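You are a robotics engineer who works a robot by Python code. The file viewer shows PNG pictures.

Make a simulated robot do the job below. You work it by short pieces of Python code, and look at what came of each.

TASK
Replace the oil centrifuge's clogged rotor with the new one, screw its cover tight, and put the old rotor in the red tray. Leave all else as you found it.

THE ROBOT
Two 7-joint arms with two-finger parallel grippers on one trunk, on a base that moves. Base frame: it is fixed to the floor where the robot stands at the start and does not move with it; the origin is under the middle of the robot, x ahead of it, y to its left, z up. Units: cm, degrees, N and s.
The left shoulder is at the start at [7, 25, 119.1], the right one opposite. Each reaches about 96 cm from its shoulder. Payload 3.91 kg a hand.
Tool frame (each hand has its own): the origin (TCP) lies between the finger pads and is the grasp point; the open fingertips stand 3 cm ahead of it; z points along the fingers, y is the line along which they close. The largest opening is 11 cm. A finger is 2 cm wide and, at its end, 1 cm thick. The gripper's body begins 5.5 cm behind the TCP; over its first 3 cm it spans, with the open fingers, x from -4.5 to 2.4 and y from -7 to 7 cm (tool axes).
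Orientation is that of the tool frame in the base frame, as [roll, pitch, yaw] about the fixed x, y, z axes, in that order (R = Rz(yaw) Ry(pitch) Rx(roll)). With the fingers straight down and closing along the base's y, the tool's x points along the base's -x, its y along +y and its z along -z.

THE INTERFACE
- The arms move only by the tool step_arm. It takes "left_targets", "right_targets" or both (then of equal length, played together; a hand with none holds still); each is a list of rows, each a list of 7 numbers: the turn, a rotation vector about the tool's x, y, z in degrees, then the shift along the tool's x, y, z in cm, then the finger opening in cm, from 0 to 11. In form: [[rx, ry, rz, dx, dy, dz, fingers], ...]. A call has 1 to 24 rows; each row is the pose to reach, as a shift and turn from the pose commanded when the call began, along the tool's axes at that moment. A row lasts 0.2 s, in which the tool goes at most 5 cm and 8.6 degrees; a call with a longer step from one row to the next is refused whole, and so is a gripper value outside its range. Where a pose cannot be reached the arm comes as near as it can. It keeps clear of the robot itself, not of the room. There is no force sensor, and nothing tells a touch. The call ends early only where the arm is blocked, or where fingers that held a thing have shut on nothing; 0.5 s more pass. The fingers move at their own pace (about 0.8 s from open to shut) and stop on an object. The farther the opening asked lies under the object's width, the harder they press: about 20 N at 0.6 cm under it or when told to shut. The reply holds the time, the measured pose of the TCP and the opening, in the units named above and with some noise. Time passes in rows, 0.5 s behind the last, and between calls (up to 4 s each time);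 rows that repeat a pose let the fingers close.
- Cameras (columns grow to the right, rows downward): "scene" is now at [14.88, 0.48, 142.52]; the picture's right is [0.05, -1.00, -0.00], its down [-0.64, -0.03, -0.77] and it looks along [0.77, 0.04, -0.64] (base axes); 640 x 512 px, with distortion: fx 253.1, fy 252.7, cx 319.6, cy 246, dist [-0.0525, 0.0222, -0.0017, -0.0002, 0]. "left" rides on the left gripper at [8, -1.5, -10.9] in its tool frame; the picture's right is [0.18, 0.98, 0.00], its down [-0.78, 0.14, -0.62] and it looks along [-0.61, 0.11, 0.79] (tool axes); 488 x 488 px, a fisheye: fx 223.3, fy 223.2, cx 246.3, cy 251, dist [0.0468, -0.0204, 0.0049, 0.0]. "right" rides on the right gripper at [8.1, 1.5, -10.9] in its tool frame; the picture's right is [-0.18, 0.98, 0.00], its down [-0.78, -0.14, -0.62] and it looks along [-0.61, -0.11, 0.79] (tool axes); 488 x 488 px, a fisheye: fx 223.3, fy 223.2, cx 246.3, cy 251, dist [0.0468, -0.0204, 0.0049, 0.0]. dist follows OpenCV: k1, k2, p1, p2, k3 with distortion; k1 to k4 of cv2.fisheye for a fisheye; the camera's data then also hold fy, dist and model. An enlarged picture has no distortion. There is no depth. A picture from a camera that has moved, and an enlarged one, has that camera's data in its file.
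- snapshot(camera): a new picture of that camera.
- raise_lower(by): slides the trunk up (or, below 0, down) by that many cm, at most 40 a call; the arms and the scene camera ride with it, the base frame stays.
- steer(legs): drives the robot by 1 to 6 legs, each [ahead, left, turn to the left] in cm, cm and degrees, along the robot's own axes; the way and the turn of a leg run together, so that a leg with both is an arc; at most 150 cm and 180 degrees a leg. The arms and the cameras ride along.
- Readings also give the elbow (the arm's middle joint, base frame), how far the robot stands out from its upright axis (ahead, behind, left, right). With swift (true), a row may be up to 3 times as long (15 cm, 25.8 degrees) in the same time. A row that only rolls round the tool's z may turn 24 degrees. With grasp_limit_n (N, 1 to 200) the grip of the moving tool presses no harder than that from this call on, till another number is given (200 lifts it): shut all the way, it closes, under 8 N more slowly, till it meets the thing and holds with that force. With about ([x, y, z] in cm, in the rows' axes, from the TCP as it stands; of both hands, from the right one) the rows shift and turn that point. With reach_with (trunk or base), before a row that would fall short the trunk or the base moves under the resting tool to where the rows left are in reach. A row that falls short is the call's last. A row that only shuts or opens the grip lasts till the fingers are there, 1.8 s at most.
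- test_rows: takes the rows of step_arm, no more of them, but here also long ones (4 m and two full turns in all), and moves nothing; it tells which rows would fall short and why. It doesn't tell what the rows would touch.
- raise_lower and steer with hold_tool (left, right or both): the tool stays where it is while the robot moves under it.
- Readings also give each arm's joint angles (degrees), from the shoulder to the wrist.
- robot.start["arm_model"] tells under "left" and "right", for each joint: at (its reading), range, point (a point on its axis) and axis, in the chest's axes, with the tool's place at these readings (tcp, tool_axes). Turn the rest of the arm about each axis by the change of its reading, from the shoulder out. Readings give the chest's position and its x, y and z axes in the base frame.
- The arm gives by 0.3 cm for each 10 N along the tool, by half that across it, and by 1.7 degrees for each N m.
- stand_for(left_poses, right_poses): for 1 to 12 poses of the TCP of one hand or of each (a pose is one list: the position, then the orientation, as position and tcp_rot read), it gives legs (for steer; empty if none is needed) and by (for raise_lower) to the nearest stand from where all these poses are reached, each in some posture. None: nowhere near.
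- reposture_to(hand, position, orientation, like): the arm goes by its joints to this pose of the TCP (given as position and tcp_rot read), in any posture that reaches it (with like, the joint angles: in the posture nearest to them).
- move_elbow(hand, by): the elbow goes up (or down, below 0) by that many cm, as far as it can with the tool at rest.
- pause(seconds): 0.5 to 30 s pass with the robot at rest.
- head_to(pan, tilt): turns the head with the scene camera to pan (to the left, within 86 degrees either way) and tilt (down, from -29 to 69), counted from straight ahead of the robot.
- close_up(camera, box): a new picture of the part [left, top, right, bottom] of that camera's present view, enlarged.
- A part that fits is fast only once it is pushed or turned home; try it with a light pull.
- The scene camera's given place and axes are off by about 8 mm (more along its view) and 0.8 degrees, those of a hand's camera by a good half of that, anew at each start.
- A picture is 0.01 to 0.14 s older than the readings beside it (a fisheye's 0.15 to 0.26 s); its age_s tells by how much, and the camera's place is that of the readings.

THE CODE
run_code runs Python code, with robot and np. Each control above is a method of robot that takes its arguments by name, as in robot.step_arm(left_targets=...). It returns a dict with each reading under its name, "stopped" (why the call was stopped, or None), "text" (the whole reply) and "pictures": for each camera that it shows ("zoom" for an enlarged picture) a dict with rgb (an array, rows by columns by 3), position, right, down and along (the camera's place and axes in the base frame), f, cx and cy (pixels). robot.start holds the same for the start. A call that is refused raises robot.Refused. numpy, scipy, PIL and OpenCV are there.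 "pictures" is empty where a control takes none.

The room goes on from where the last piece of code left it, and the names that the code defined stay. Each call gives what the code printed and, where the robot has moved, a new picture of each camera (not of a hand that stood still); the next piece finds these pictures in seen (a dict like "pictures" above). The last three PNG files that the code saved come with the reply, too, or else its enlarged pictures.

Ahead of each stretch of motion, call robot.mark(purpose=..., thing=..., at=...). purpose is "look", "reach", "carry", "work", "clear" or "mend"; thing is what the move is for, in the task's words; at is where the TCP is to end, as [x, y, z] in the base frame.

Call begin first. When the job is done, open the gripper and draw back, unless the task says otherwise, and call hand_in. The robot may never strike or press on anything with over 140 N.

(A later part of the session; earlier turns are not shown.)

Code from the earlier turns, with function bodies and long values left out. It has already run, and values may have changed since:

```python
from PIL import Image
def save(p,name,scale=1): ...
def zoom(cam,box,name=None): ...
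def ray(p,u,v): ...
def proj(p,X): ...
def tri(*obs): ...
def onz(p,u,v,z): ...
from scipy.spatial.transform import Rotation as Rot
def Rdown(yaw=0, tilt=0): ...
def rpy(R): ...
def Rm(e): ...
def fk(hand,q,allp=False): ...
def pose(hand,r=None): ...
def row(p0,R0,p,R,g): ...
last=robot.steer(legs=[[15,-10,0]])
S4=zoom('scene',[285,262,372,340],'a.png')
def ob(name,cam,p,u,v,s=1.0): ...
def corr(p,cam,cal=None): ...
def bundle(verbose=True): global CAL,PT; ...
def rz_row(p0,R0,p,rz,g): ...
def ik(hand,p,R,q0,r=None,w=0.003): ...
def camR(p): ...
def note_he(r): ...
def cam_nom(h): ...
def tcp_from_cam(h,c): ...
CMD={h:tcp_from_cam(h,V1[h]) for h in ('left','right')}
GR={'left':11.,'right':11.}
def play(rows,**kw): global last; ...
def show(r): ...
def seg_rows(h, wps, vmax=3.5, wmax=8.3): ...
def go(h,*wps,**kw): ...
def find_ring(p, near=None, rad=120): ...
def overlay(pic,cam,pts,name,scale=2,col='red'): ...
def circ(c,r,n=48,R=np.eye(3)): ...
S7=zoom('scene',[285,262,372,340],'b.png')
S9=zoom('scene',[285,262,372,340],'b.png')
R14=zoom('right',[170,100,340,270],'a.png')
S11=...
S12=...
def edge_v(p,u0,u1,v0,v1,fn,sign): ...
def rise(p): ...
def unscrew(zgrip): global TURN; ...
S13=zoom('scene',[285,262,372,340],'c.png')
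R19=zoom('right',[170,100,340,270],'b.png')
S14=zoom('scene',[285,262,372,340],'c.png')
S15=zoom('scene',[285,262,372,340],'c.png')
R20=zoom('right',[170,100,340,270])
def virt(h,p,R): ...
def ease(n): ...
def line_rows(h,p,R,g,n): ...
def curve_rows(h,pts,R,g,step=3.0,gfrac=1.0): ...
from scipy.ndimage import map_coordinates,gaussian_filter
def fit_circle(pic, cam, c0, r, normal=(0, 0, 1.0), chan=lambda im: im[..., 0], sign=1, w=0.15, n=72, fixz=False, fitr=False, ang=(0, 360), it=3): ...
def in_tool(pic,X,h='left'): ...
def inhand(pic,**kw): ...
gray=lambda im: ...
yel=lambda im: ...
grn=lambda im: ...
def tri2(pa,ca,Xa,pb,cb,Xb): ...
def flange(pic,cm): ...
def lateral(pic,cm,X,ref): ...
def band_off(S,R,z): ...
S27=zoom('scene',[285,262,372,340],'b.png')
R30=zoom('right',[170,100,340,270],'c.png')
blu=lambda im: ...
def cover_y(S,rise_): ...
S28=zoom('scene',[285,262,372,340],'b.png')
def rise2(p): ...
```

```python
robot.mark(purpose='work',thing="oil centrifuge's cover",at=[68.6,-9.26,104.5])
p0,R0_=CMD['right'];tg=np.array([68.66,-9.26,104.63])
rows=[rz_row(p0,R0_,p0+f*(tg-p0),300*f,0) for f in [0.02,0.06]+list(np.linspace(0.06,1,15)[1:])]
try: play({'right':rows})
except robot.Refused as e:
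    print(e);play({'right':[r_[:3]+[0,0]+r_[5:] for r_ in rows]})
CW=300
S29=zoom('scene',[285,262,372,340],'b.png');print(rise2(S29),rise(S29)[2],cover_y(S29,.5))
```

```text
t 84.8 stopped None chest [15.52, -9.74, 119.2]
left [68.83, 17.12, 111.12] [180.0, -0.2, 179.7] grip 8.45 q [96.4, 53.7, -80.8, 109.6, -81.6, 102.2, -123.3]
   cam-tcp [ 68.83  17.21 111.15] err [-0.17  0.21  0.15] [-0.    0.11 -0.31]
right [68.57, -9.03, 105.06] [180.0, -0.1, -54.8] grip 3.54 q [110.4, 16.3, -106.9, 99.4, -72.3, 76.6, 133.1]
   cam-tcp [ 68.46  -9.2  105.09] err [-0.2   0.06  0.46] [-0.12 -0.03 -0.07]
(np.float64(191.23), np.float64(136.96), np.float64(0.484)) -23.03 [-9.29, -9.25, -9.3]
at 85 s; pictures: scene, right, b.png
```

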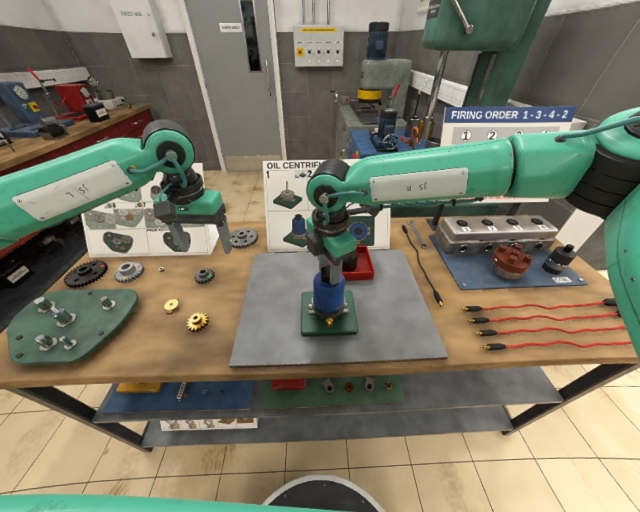

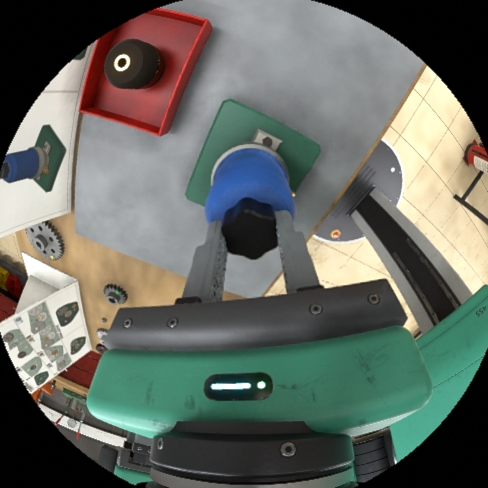

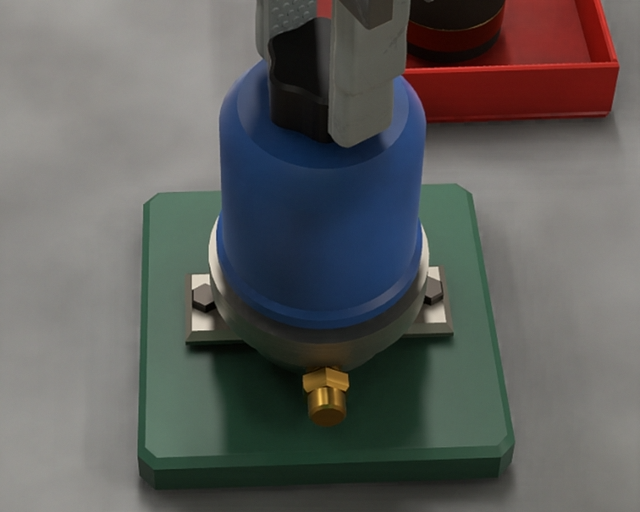

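```python
def rewind(zgrip,ang=300):
    dz=CMD['right'][0][2]-zgrip;n=int(np.ceil(ang/23.5))
    rows=[[0,0,0,0,0,dz,0],[0,0,0,0,0,dz,5.8]]+[[0,0,-ang*f,0,0,dz,5.8] for f in np.linspace(0,1,n+1)[1:]]+[[0,0,-ang,0,0,dz,4.8],[0,0,-ang,0,0,dz,0]]
    play({'right':rows})
    assert abs(last['right_grip_width']-3.52)<0.15 and not last['stopped']
def screw(ang,n,press=0.1):
    global CW
    play({'right':[[0,0,ang*f,0,0,(0.15*ang/360+press)*f,0] for f in np.linspace(0,1,n+1)[1:]]});CW+=ang
    S=zoom('scene',[285,262,372,340],'b.png');print('CW',CW,rise2(S),rise(S)[2]);return S
rewind(104.8);S30=screw(300,14)
assert abs(last['right_grip_width']-3.52)<0.1 and not last['stopped']
rewind(104.68);S31=screw(300,14)
```

```text
t 89.3 stopped None chest [15.6, -9.8, 119.14]
left [68.88, 17.06, 111.11] [180.0, -0.2, 179.7] grip 8.45 q [96.5, 53.8, -80.8, 109.6, -81.5, 102.2, -123.3]
   cam-tcp [ 68.87  17.16 111.13] err [-0.13  0.16  0.13] [ 0.02  0.13 -0.33]
right [68.71, -9.11, 104.9] [-179.9, -0.2, -114.9] grip 3.54 q [96.1, 18.3, -89.9, 99.5, -84.3, 91.2, -163.8]
   cam-tcp [ 68.73  -9.16 104.83] err [0.07 0.1  0.03] [-0.11 -0.14 -0.04]
t 92.6 stopped None chest [15.57, -9.75, 119.17]
left [68.86, 17.11, 111.11] [180.0, -0.2, 179.7] grip 8.45 q [96.5, 53.7, -80.8, 109.6, -81.5, 102.2, -123.3]
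   cam-tcp [ 68.85  17.21 111.13] err [-0.15  0.21  0.13] [-0.    0.12 -0.31]
right [68.59, -9.25, 104.7] [-179.9, 0.0, -54.7] grip 3.54 q [110.4, 16.4, -107.3, 99.7, -72.4, 76.0, 133.0]
   cam-tcp [ 68.57  -9.19 104.79] err [-0.09  0.07  0.22] [ 0.18 -0.14  0.05]
CW 600 (np.float64(191.12), np.float64(139.22), np.float64(0.347)) -20.39
t 97.1 stopped None chest [15.72, -9.86, 119.05]
left [68.84, 17.06, 111.13] [180.0, -0.2, 179.7] grip 8.45 q [96.5, 53.8, -80.8, 109.6, -81.5, 102.2, -123.3]
   cam-tcp [ 68.84  17.15 111.16] err [-0.16  0.15  0.16] [ 0.02  0.1  -0.34]
right [68.58, -9.26, 104.73] [180.0, -0.1, -114.9] grip 3.54 q [96.5, 18.3, -90.5, 99.4, -83.8, 90.6, -163.9]
   cam-tcp [ 68.6   -9.28 104.78] err [-0.06 -0.02  0.1 ] [ 0.01  0.02 -0.13]
t 100.3 stopped None chest [15.7, -9.82, 119.06]
left [68.84, 17.1, 111.13] [180.0, -0.2, 179.7] grip 8.45 q [96.5, 53.7, -80.8, 109.6, -81.5, 102.2, -123.3]
   cam-tcp [ 68.83  17.2  111.15] err [-0.17  0.2   0.15] [ 0.    0.1  -0.32]
right [68.74, -9.27, 104.58] [-179.8, -0.1, -55.0] grip 3.54 q [109.4, 16.6, -106.1, 99.6, -73.4, 77.1, 133.5]
   cam-tcp [ 68.61  -9.33 104.76] err [-0.05 -0.07  0.3 ] [-0.09 -0.06 -0.23]
CW 900 (np.float64(190.72), np.float64(141.1), np.float64(0.234)) -18.55
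at 100 s; pictures: scene, right, b.png
```

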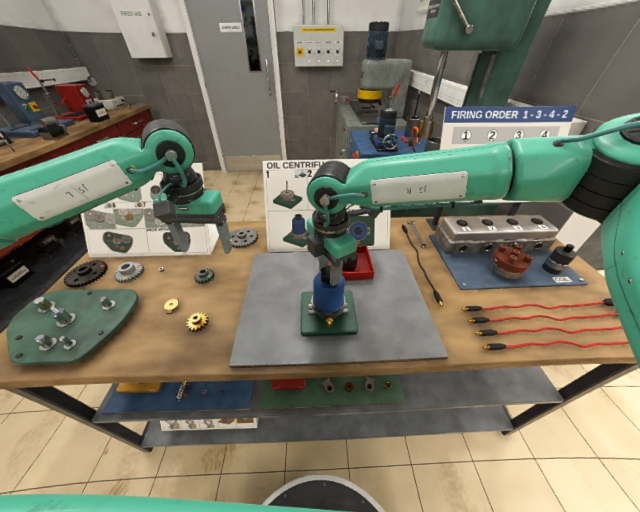

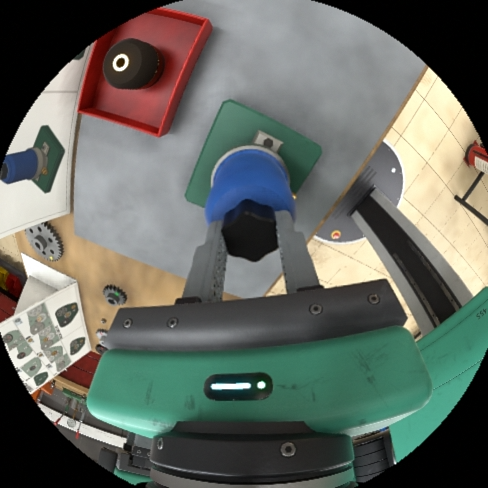

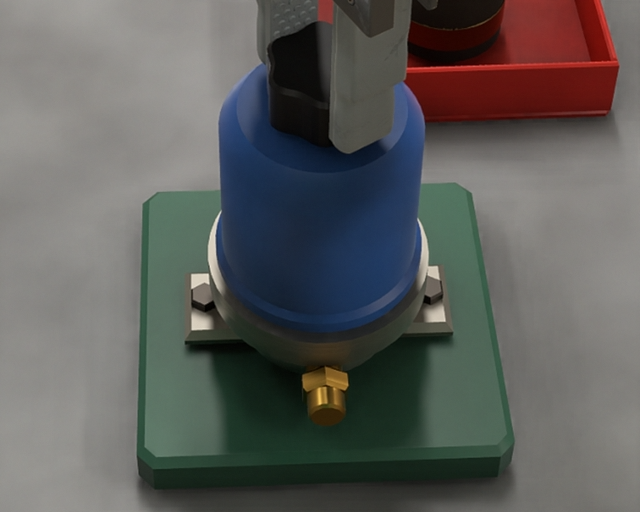

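```python
rewind(104.56);S32=screw(300,14)
assert abs(last['right_grip_width']-3.52)<0.1 and not last['stopped']
rewind(104.44);R31=zoom('right',[170,100,340,270],'a.png');S33=screw(190,10)
```

```text
t 105.0 stopped None chest [15.73, -9.86, 119.05]
left [68.85, 17.06, 111.13] [180.0, -0.2, 179.7] grip 8.45 q [96.5, 53.7, -80.8, 109.6, -81.5, 102.2, -123.3]
   cam-tcp [ 68.85  17.15 111.15] err [-0.15  0.15  0.15] [ 0.02  0.11 -0.33]
right [68.73, -9.27, 104.59] [180.0, -0.1, -114.7] grip 3.54 q [96.0, 18.4, -90.1, 99.4, -84.2, 90.8, -164.1]
   cam-tcp [ 68.76  -9.18 104.63] err [0.1  0.08 0.07] [-0.05  0.12  0.03]
t 108.3 stopped None chest [15.72, -9.84, 119.02]
left [68.86, 17.08, 111.11] [180.0, -0.2, 179.7] grip 8.45 q [96.5, 53.7, -80.8, 109.6, -81.5, 102.3, -123.3]
   cam-tcp [ 68.86  17.17 111.13] err [-0.14  0.17  0.13] [-0.    0.12 -0.33]
right [68.51, -9.3, 104.47] [179.9, -0.3, -55.0] grip 3.54 q [109.3, 16.5, -106.1, 99.5, -73.4, 77.2, 133.5]
   cam-tcp [ 68.74  -9.22 104.51] err [0.08 0.04 0.18] [-0.1  -0.08 -0.19]
CW 1200 (np.float64(190.33), np.float64(142.88), np.float64(0.125)) -16.18
t 112.7 stopped None chest [15.55, -9.89, 119.09]
left [68.85, 17.06, 111.13] [180.0, -0.2, 179.7] grip 8.45 q [96.4, 53.8, -80.8, 109.6, -81.6, 102.2, -123.3]
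   cam-tcp [ 68.84  17.15 111.16] err [-0.16  0.15  0.16] [ 0.02  0.1  -0.34]
right [68.65, -9.15, 104.46] [-179.9, 0.1, -114.7] grip 3.54 q [96.2, 18.4, -90.5, 99.6, -84.2, 90.4, -164.0]
   cam-tcp [ 68.67  -9.29 104.65] err [ 0.01 -0.03  0.21] [ 0.   -0.02  0.03]
t 115.1 stopped None chest [15.64, -9.65, 119.12]
left [68.88, 17.11, 111.11] [180.0, -0.2, 179.7] grip 8.45 q [96.5, 53.7, -80.8, 109.6, -81.5, 102.3, -123.3]
   cam-tcp [ 68.87  17.21 111.12] err [-0.13  0.21  0.12] [-0.01  0.13 -0.31]
right [68.63, -9.11, 104.49] [-179.9, 0.0, 55.1] grip 3.54 q [102.5, 18.0, -98.0, 99.7, -79.2, 83.9, 25.3]
   cam-tcp [ 68.46  -9.1  104.5 ] err [-0.2   0.16  0.24] [ 0.07  0.04 -0.21]
CW 1390 (np.float64(190.77), np.float64(144.54), np.float64(0.025)) -14.0
at 115 s; pictures: scene, right, a.png, b.png
```

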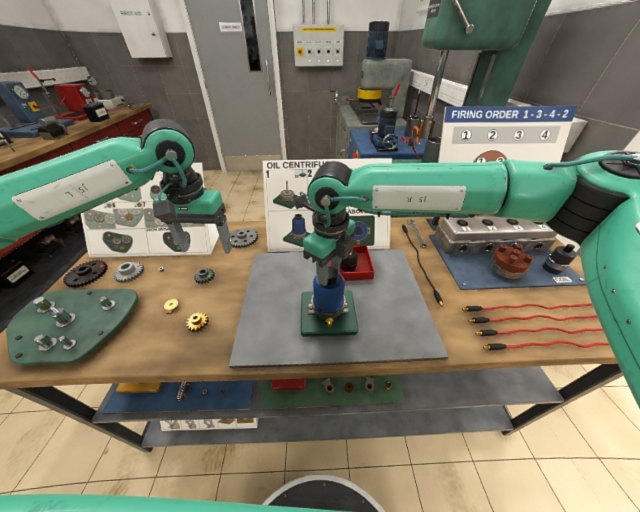

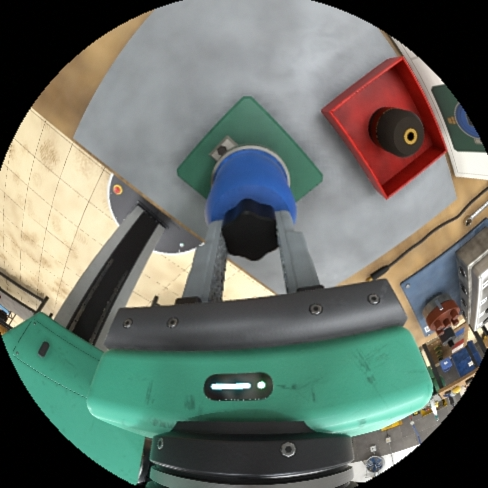

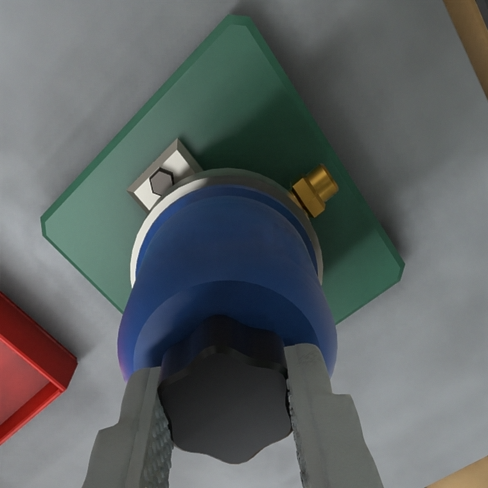

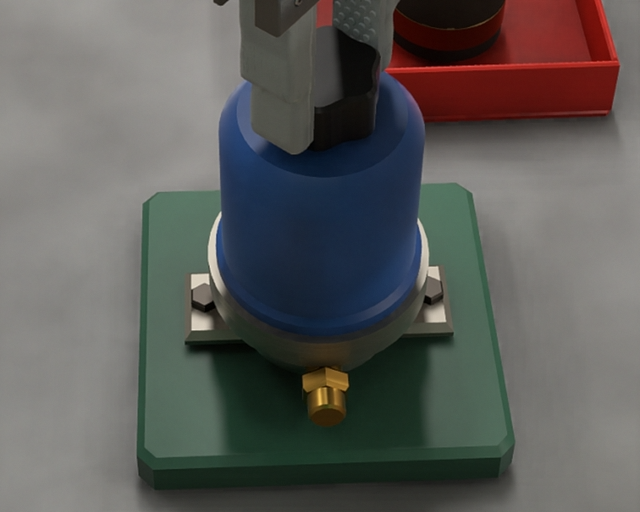

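```python
def lag():
    p,R=pose('right');return Rot.from_matrix(R@CMD['right'][1].T).as_rotvec(degrees=True)[2]
R32=zoom('right',[170,100,340,270])
for ang,n in ((55,6),(15,2),(15,2),(15,2),(15,2),(15,2),(12,2)):
    S34=screw(ang,n,press=0);print('lag',round(lag(),2))
    if lag()>1.0 or last['right_grip_width']>3.62 or last['stopped']: break
```

```text
t 116.7 stopped None chest [15.56, -9.8, 119.28]
left [68.81, 17.09, 111.13] [180.0, -0.2, 179.7] grip 8.45 q [96.4, 53.8, -80.8, 109.6, -81.6, 102.2, -123.3]
   cam-tcp [ 68.81  17.18 111.16] err [-0.19  0.18  0.16] [ 0.01  0.1  -0.32]
right [68.56, -9.15, 104.34] [-180.0, -0.2, 1.3] grip 3.62 q [105.1, 17.6, -101.3, 99.8, -77.2, 81.0, 78.5]
   cam-tcp [ 68.41  -9.28 104.54] err [-0.25 -0.02  0.31] [ 0.06 -0.2   1.27]
CW 1445 (np.float64(191.95), np.float64(145.13), np.float64(-0.011)) -13.47
lag 1.1
at 117 s; pictures: scene, right, b.png
```

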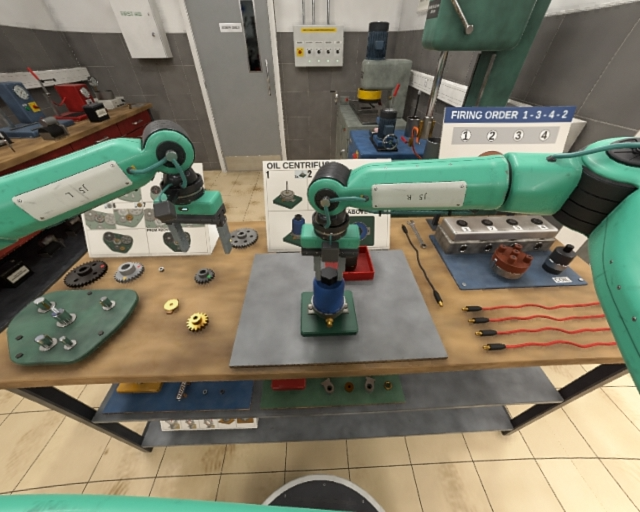

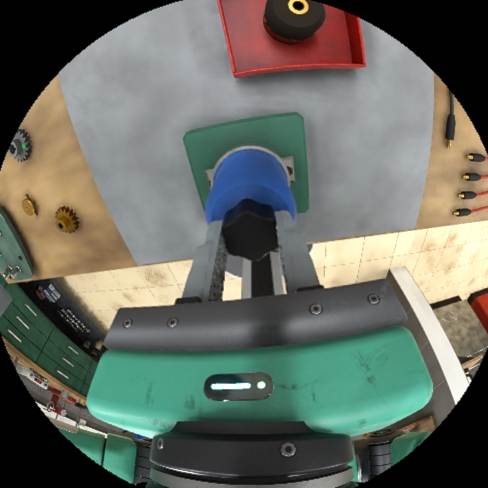

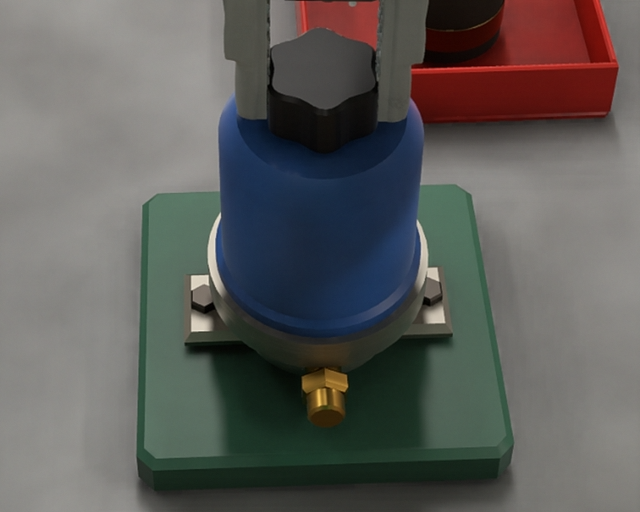

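```python
R33=zoom('right',[170,100,340,270],'a.png');L20=zoom('left',[40,110,125,200],'c.png');S35=zoom('scene',[285,262,372,340],'b.png');print(rise2(S35),rise(S35))
```

```text
(np.float64(191.95), np.float64(144.85), np.float64(0.006)) (np.float64(191.95), np.float64(144.99), np.float64(-13.52))
at 117 s; pictures: a.png, c.png, b.png
```

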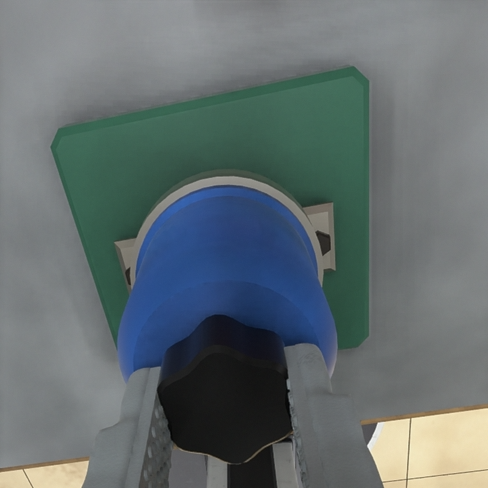

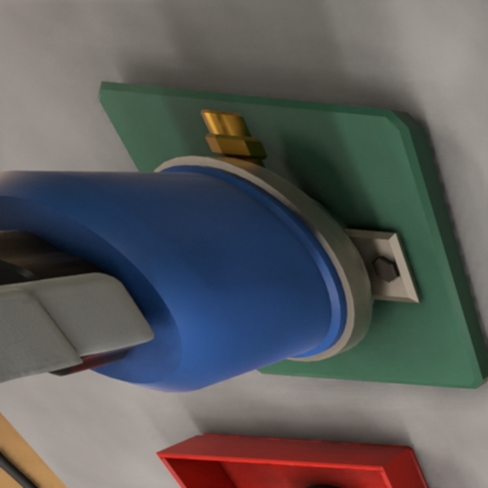

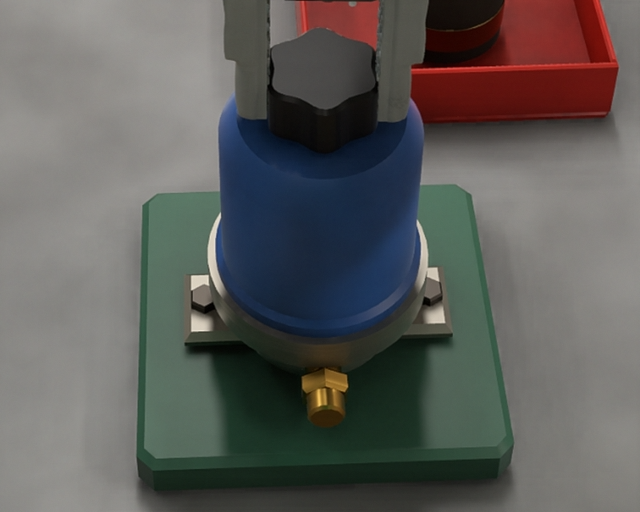

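```python
KB=[314,262,344,290]
K0=zoom('scene',KB,'a.png')
play({'right':[[0,0,a_,0,0,0,0] for a_ in (3,6,8)]});CW+=8;print('lag',lag())
K1=zoom('scene',KB,'b.png');R34=zoom('right',[170,100,340,270],'c.png')
```

```text
t 117.5 stopped None chest [15.56, -9.75, 119.05]
left [68.78, 17.16, 111.12] [180.0, -0.2, 179.7] grip 8.45 q [96.4, 53.7, -80.8, 109.5, -81.6, 102.1, -123.4]
   cam-tcp [ 68.8   17.07 111.06] err [-0.2   0.07  0.06] [-0.03  0.07 -0.36]
right [68.32, -9.09, 104.34] [179.9, 0.2, -6.5] grip 3.85 q [105.4, 17.4, -101.7, 99.8, -76.6, 80.8, 86.3]
   cam-tcp [ 68.3   -9.15 104.45] err [-0.36  0.11  0.21] [-0.06  0.21  1.24]
lag 1.3001728828867796
at 117 s; pictures: scene, right, a.png, b.png, c.png
```

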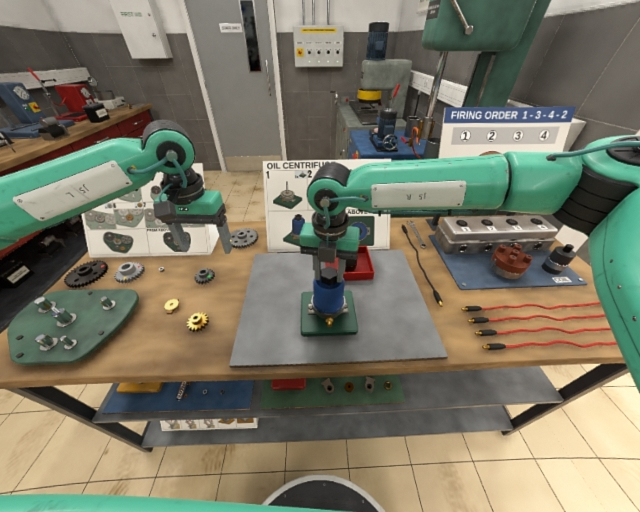

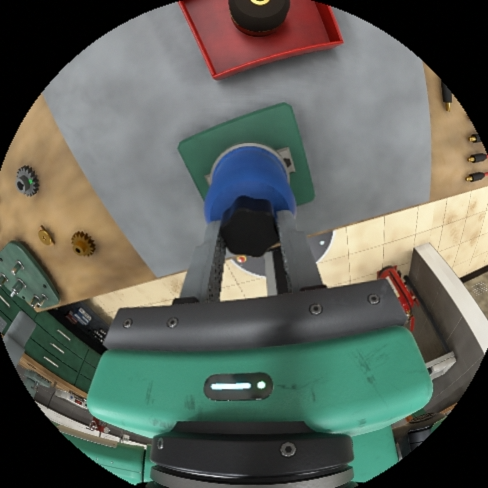

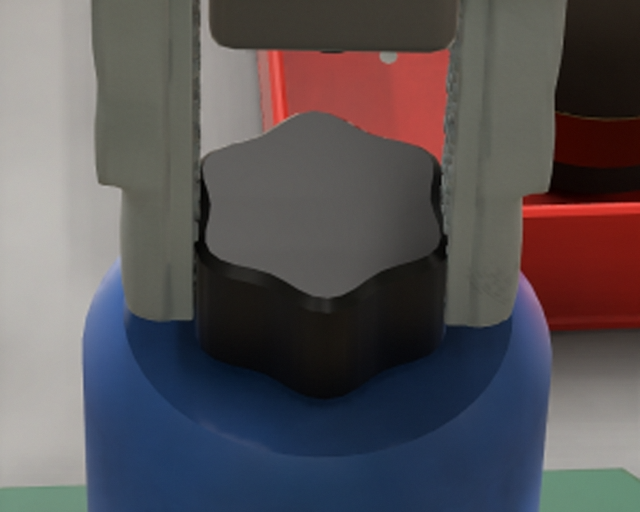

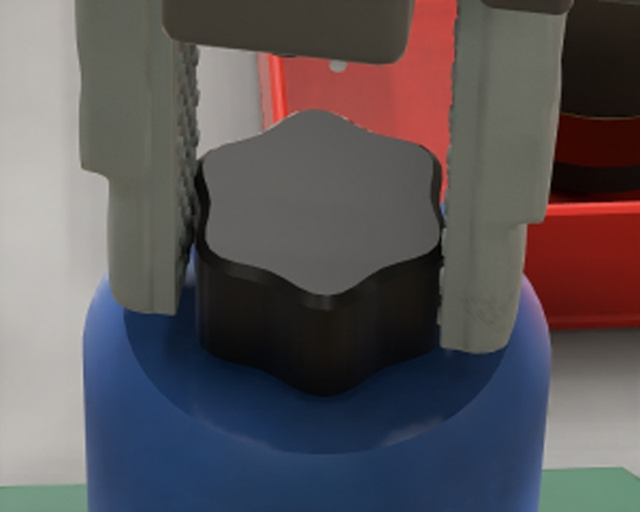

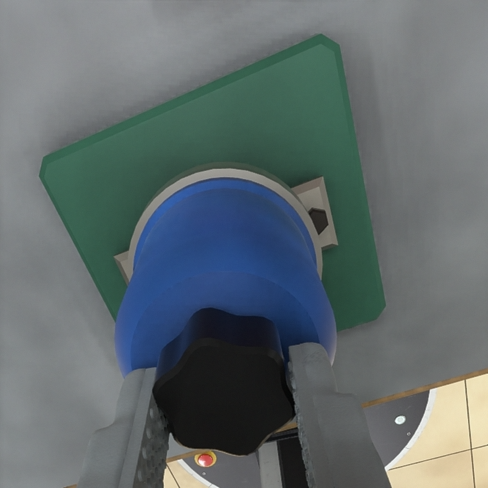

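```python
robot.mark(purpose='clear',thing="oil centrifuge's cover",at=[63,-26,116])
p0,R0_=CMD['right']
GR['right']=7.
rows=[[0,0,0,0,0,0,7]]+curve_rows('right',[[68.6,-9.3,109.5],[67.3,-13.5,114],[63,-26,116]],R0_,9,step=2.9)
play({'right':rows})
```

```text
t 120.3 stopped None chest [15.53, -9.81, 119.02]
left [68.96, 17.02, 111.02] [180.0, -0.2, 179.7] grip 8.45 q [96.5, 53.6, -80.8, 109.4, -81.5, 102.3, -123.4]
   cam-tcp [ 68.98  16.95 111.03] err [-0.02 -0.05  0.03] [ 0.02  0.08 -0.28]
right [62.74, -25.9, 116.0] [-179.9, 0.0, -7.9] grip 8.95 q [116.5, 43.2, -95.4, 116.1, -67.3, 92.8, 80.6]
   cam-tcp [ 62.82 -26.09 116.2 ] err [-0.18 -0.09  0.2 ] [ 0.17 -0.14 -0.13]
at 120 s; pictures: scene, right
```

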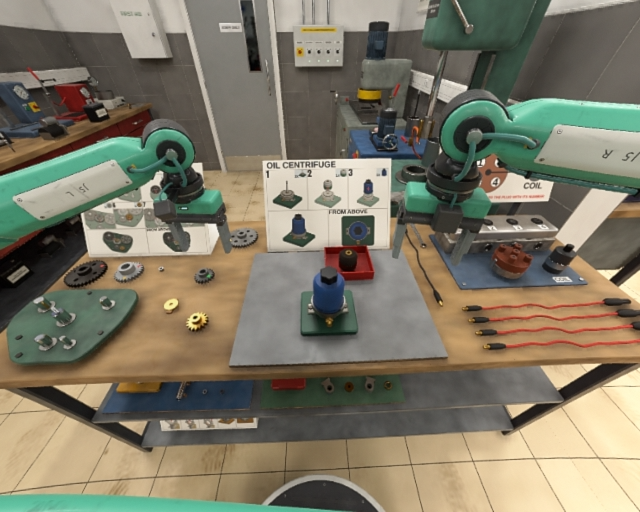

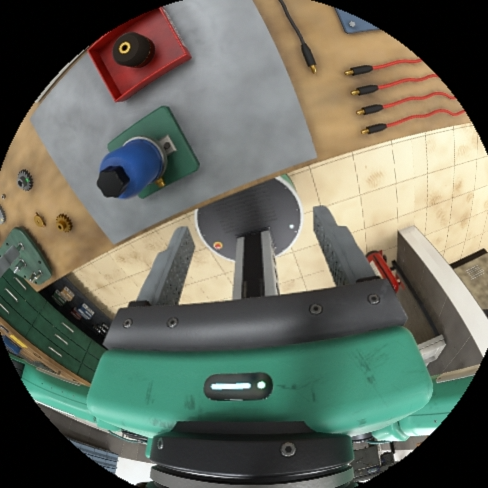

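```python
S36=zoom('scene',[285,262,372,340]);S37=zoom('scene',[270,225,380,300],'b.png');L21=zoom('left',[40,110,125,200],'c.png')
Image.fromarray(np.hstack([np.asarray(p['rgb']) for p in (S4,S36)]).astype(np.uint8)).save('a.png')
for p in (S4,S36): print(rise2(p),rise(p))
```

```text
(np.float64(190.05), np.float64(144.13), np.float64(0.05)) (np.float64(190.05), np.float64(144.13), np.float64(-21.08))
(np.float64(189.82), np.float64(144.21), np.float64(0.045)) (np.float64(189.82), np.float64(144.21), np.float64(-24.8))
at 120 s; pictures: b.png, c.png, a.png
```

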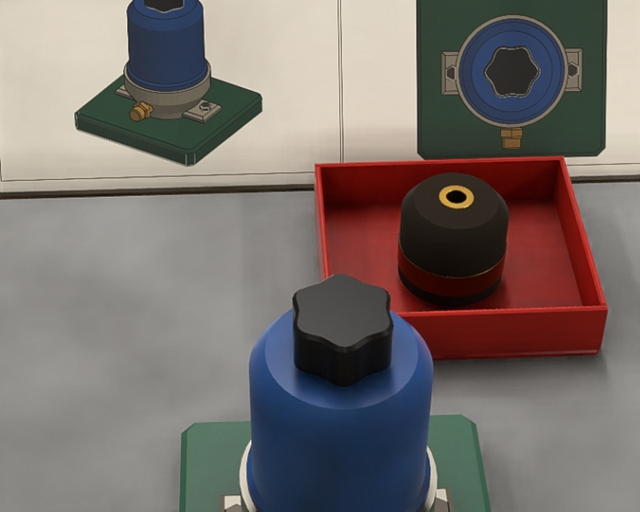

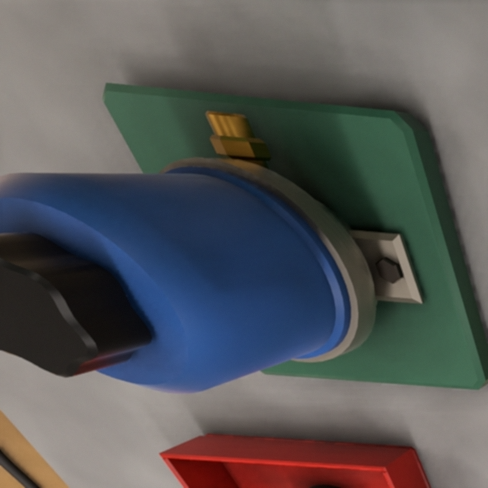

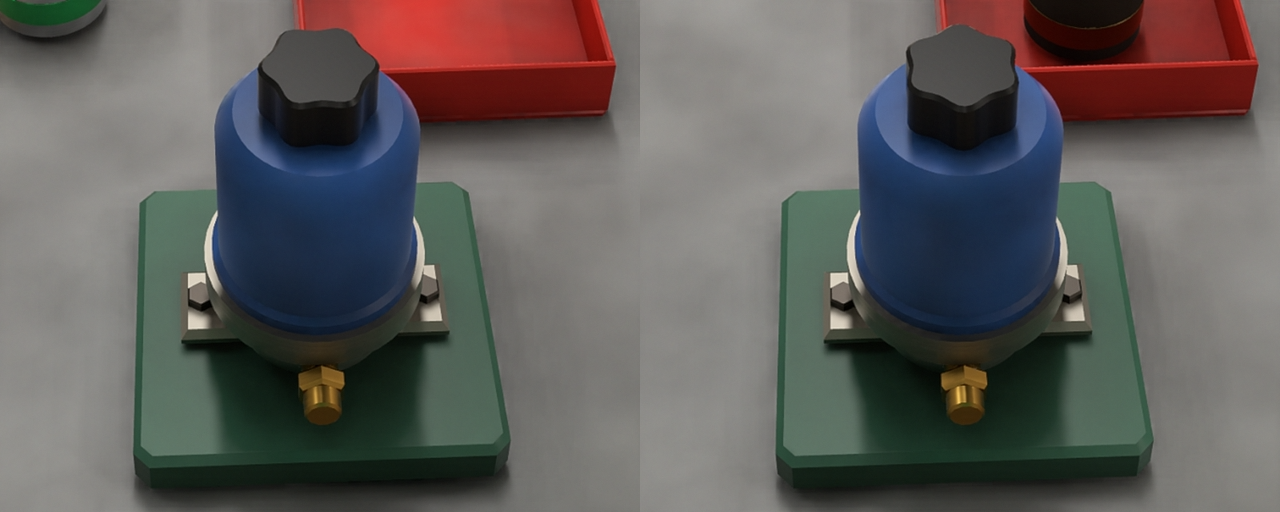

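Request:
hand_in()

```text
Handed in.
```

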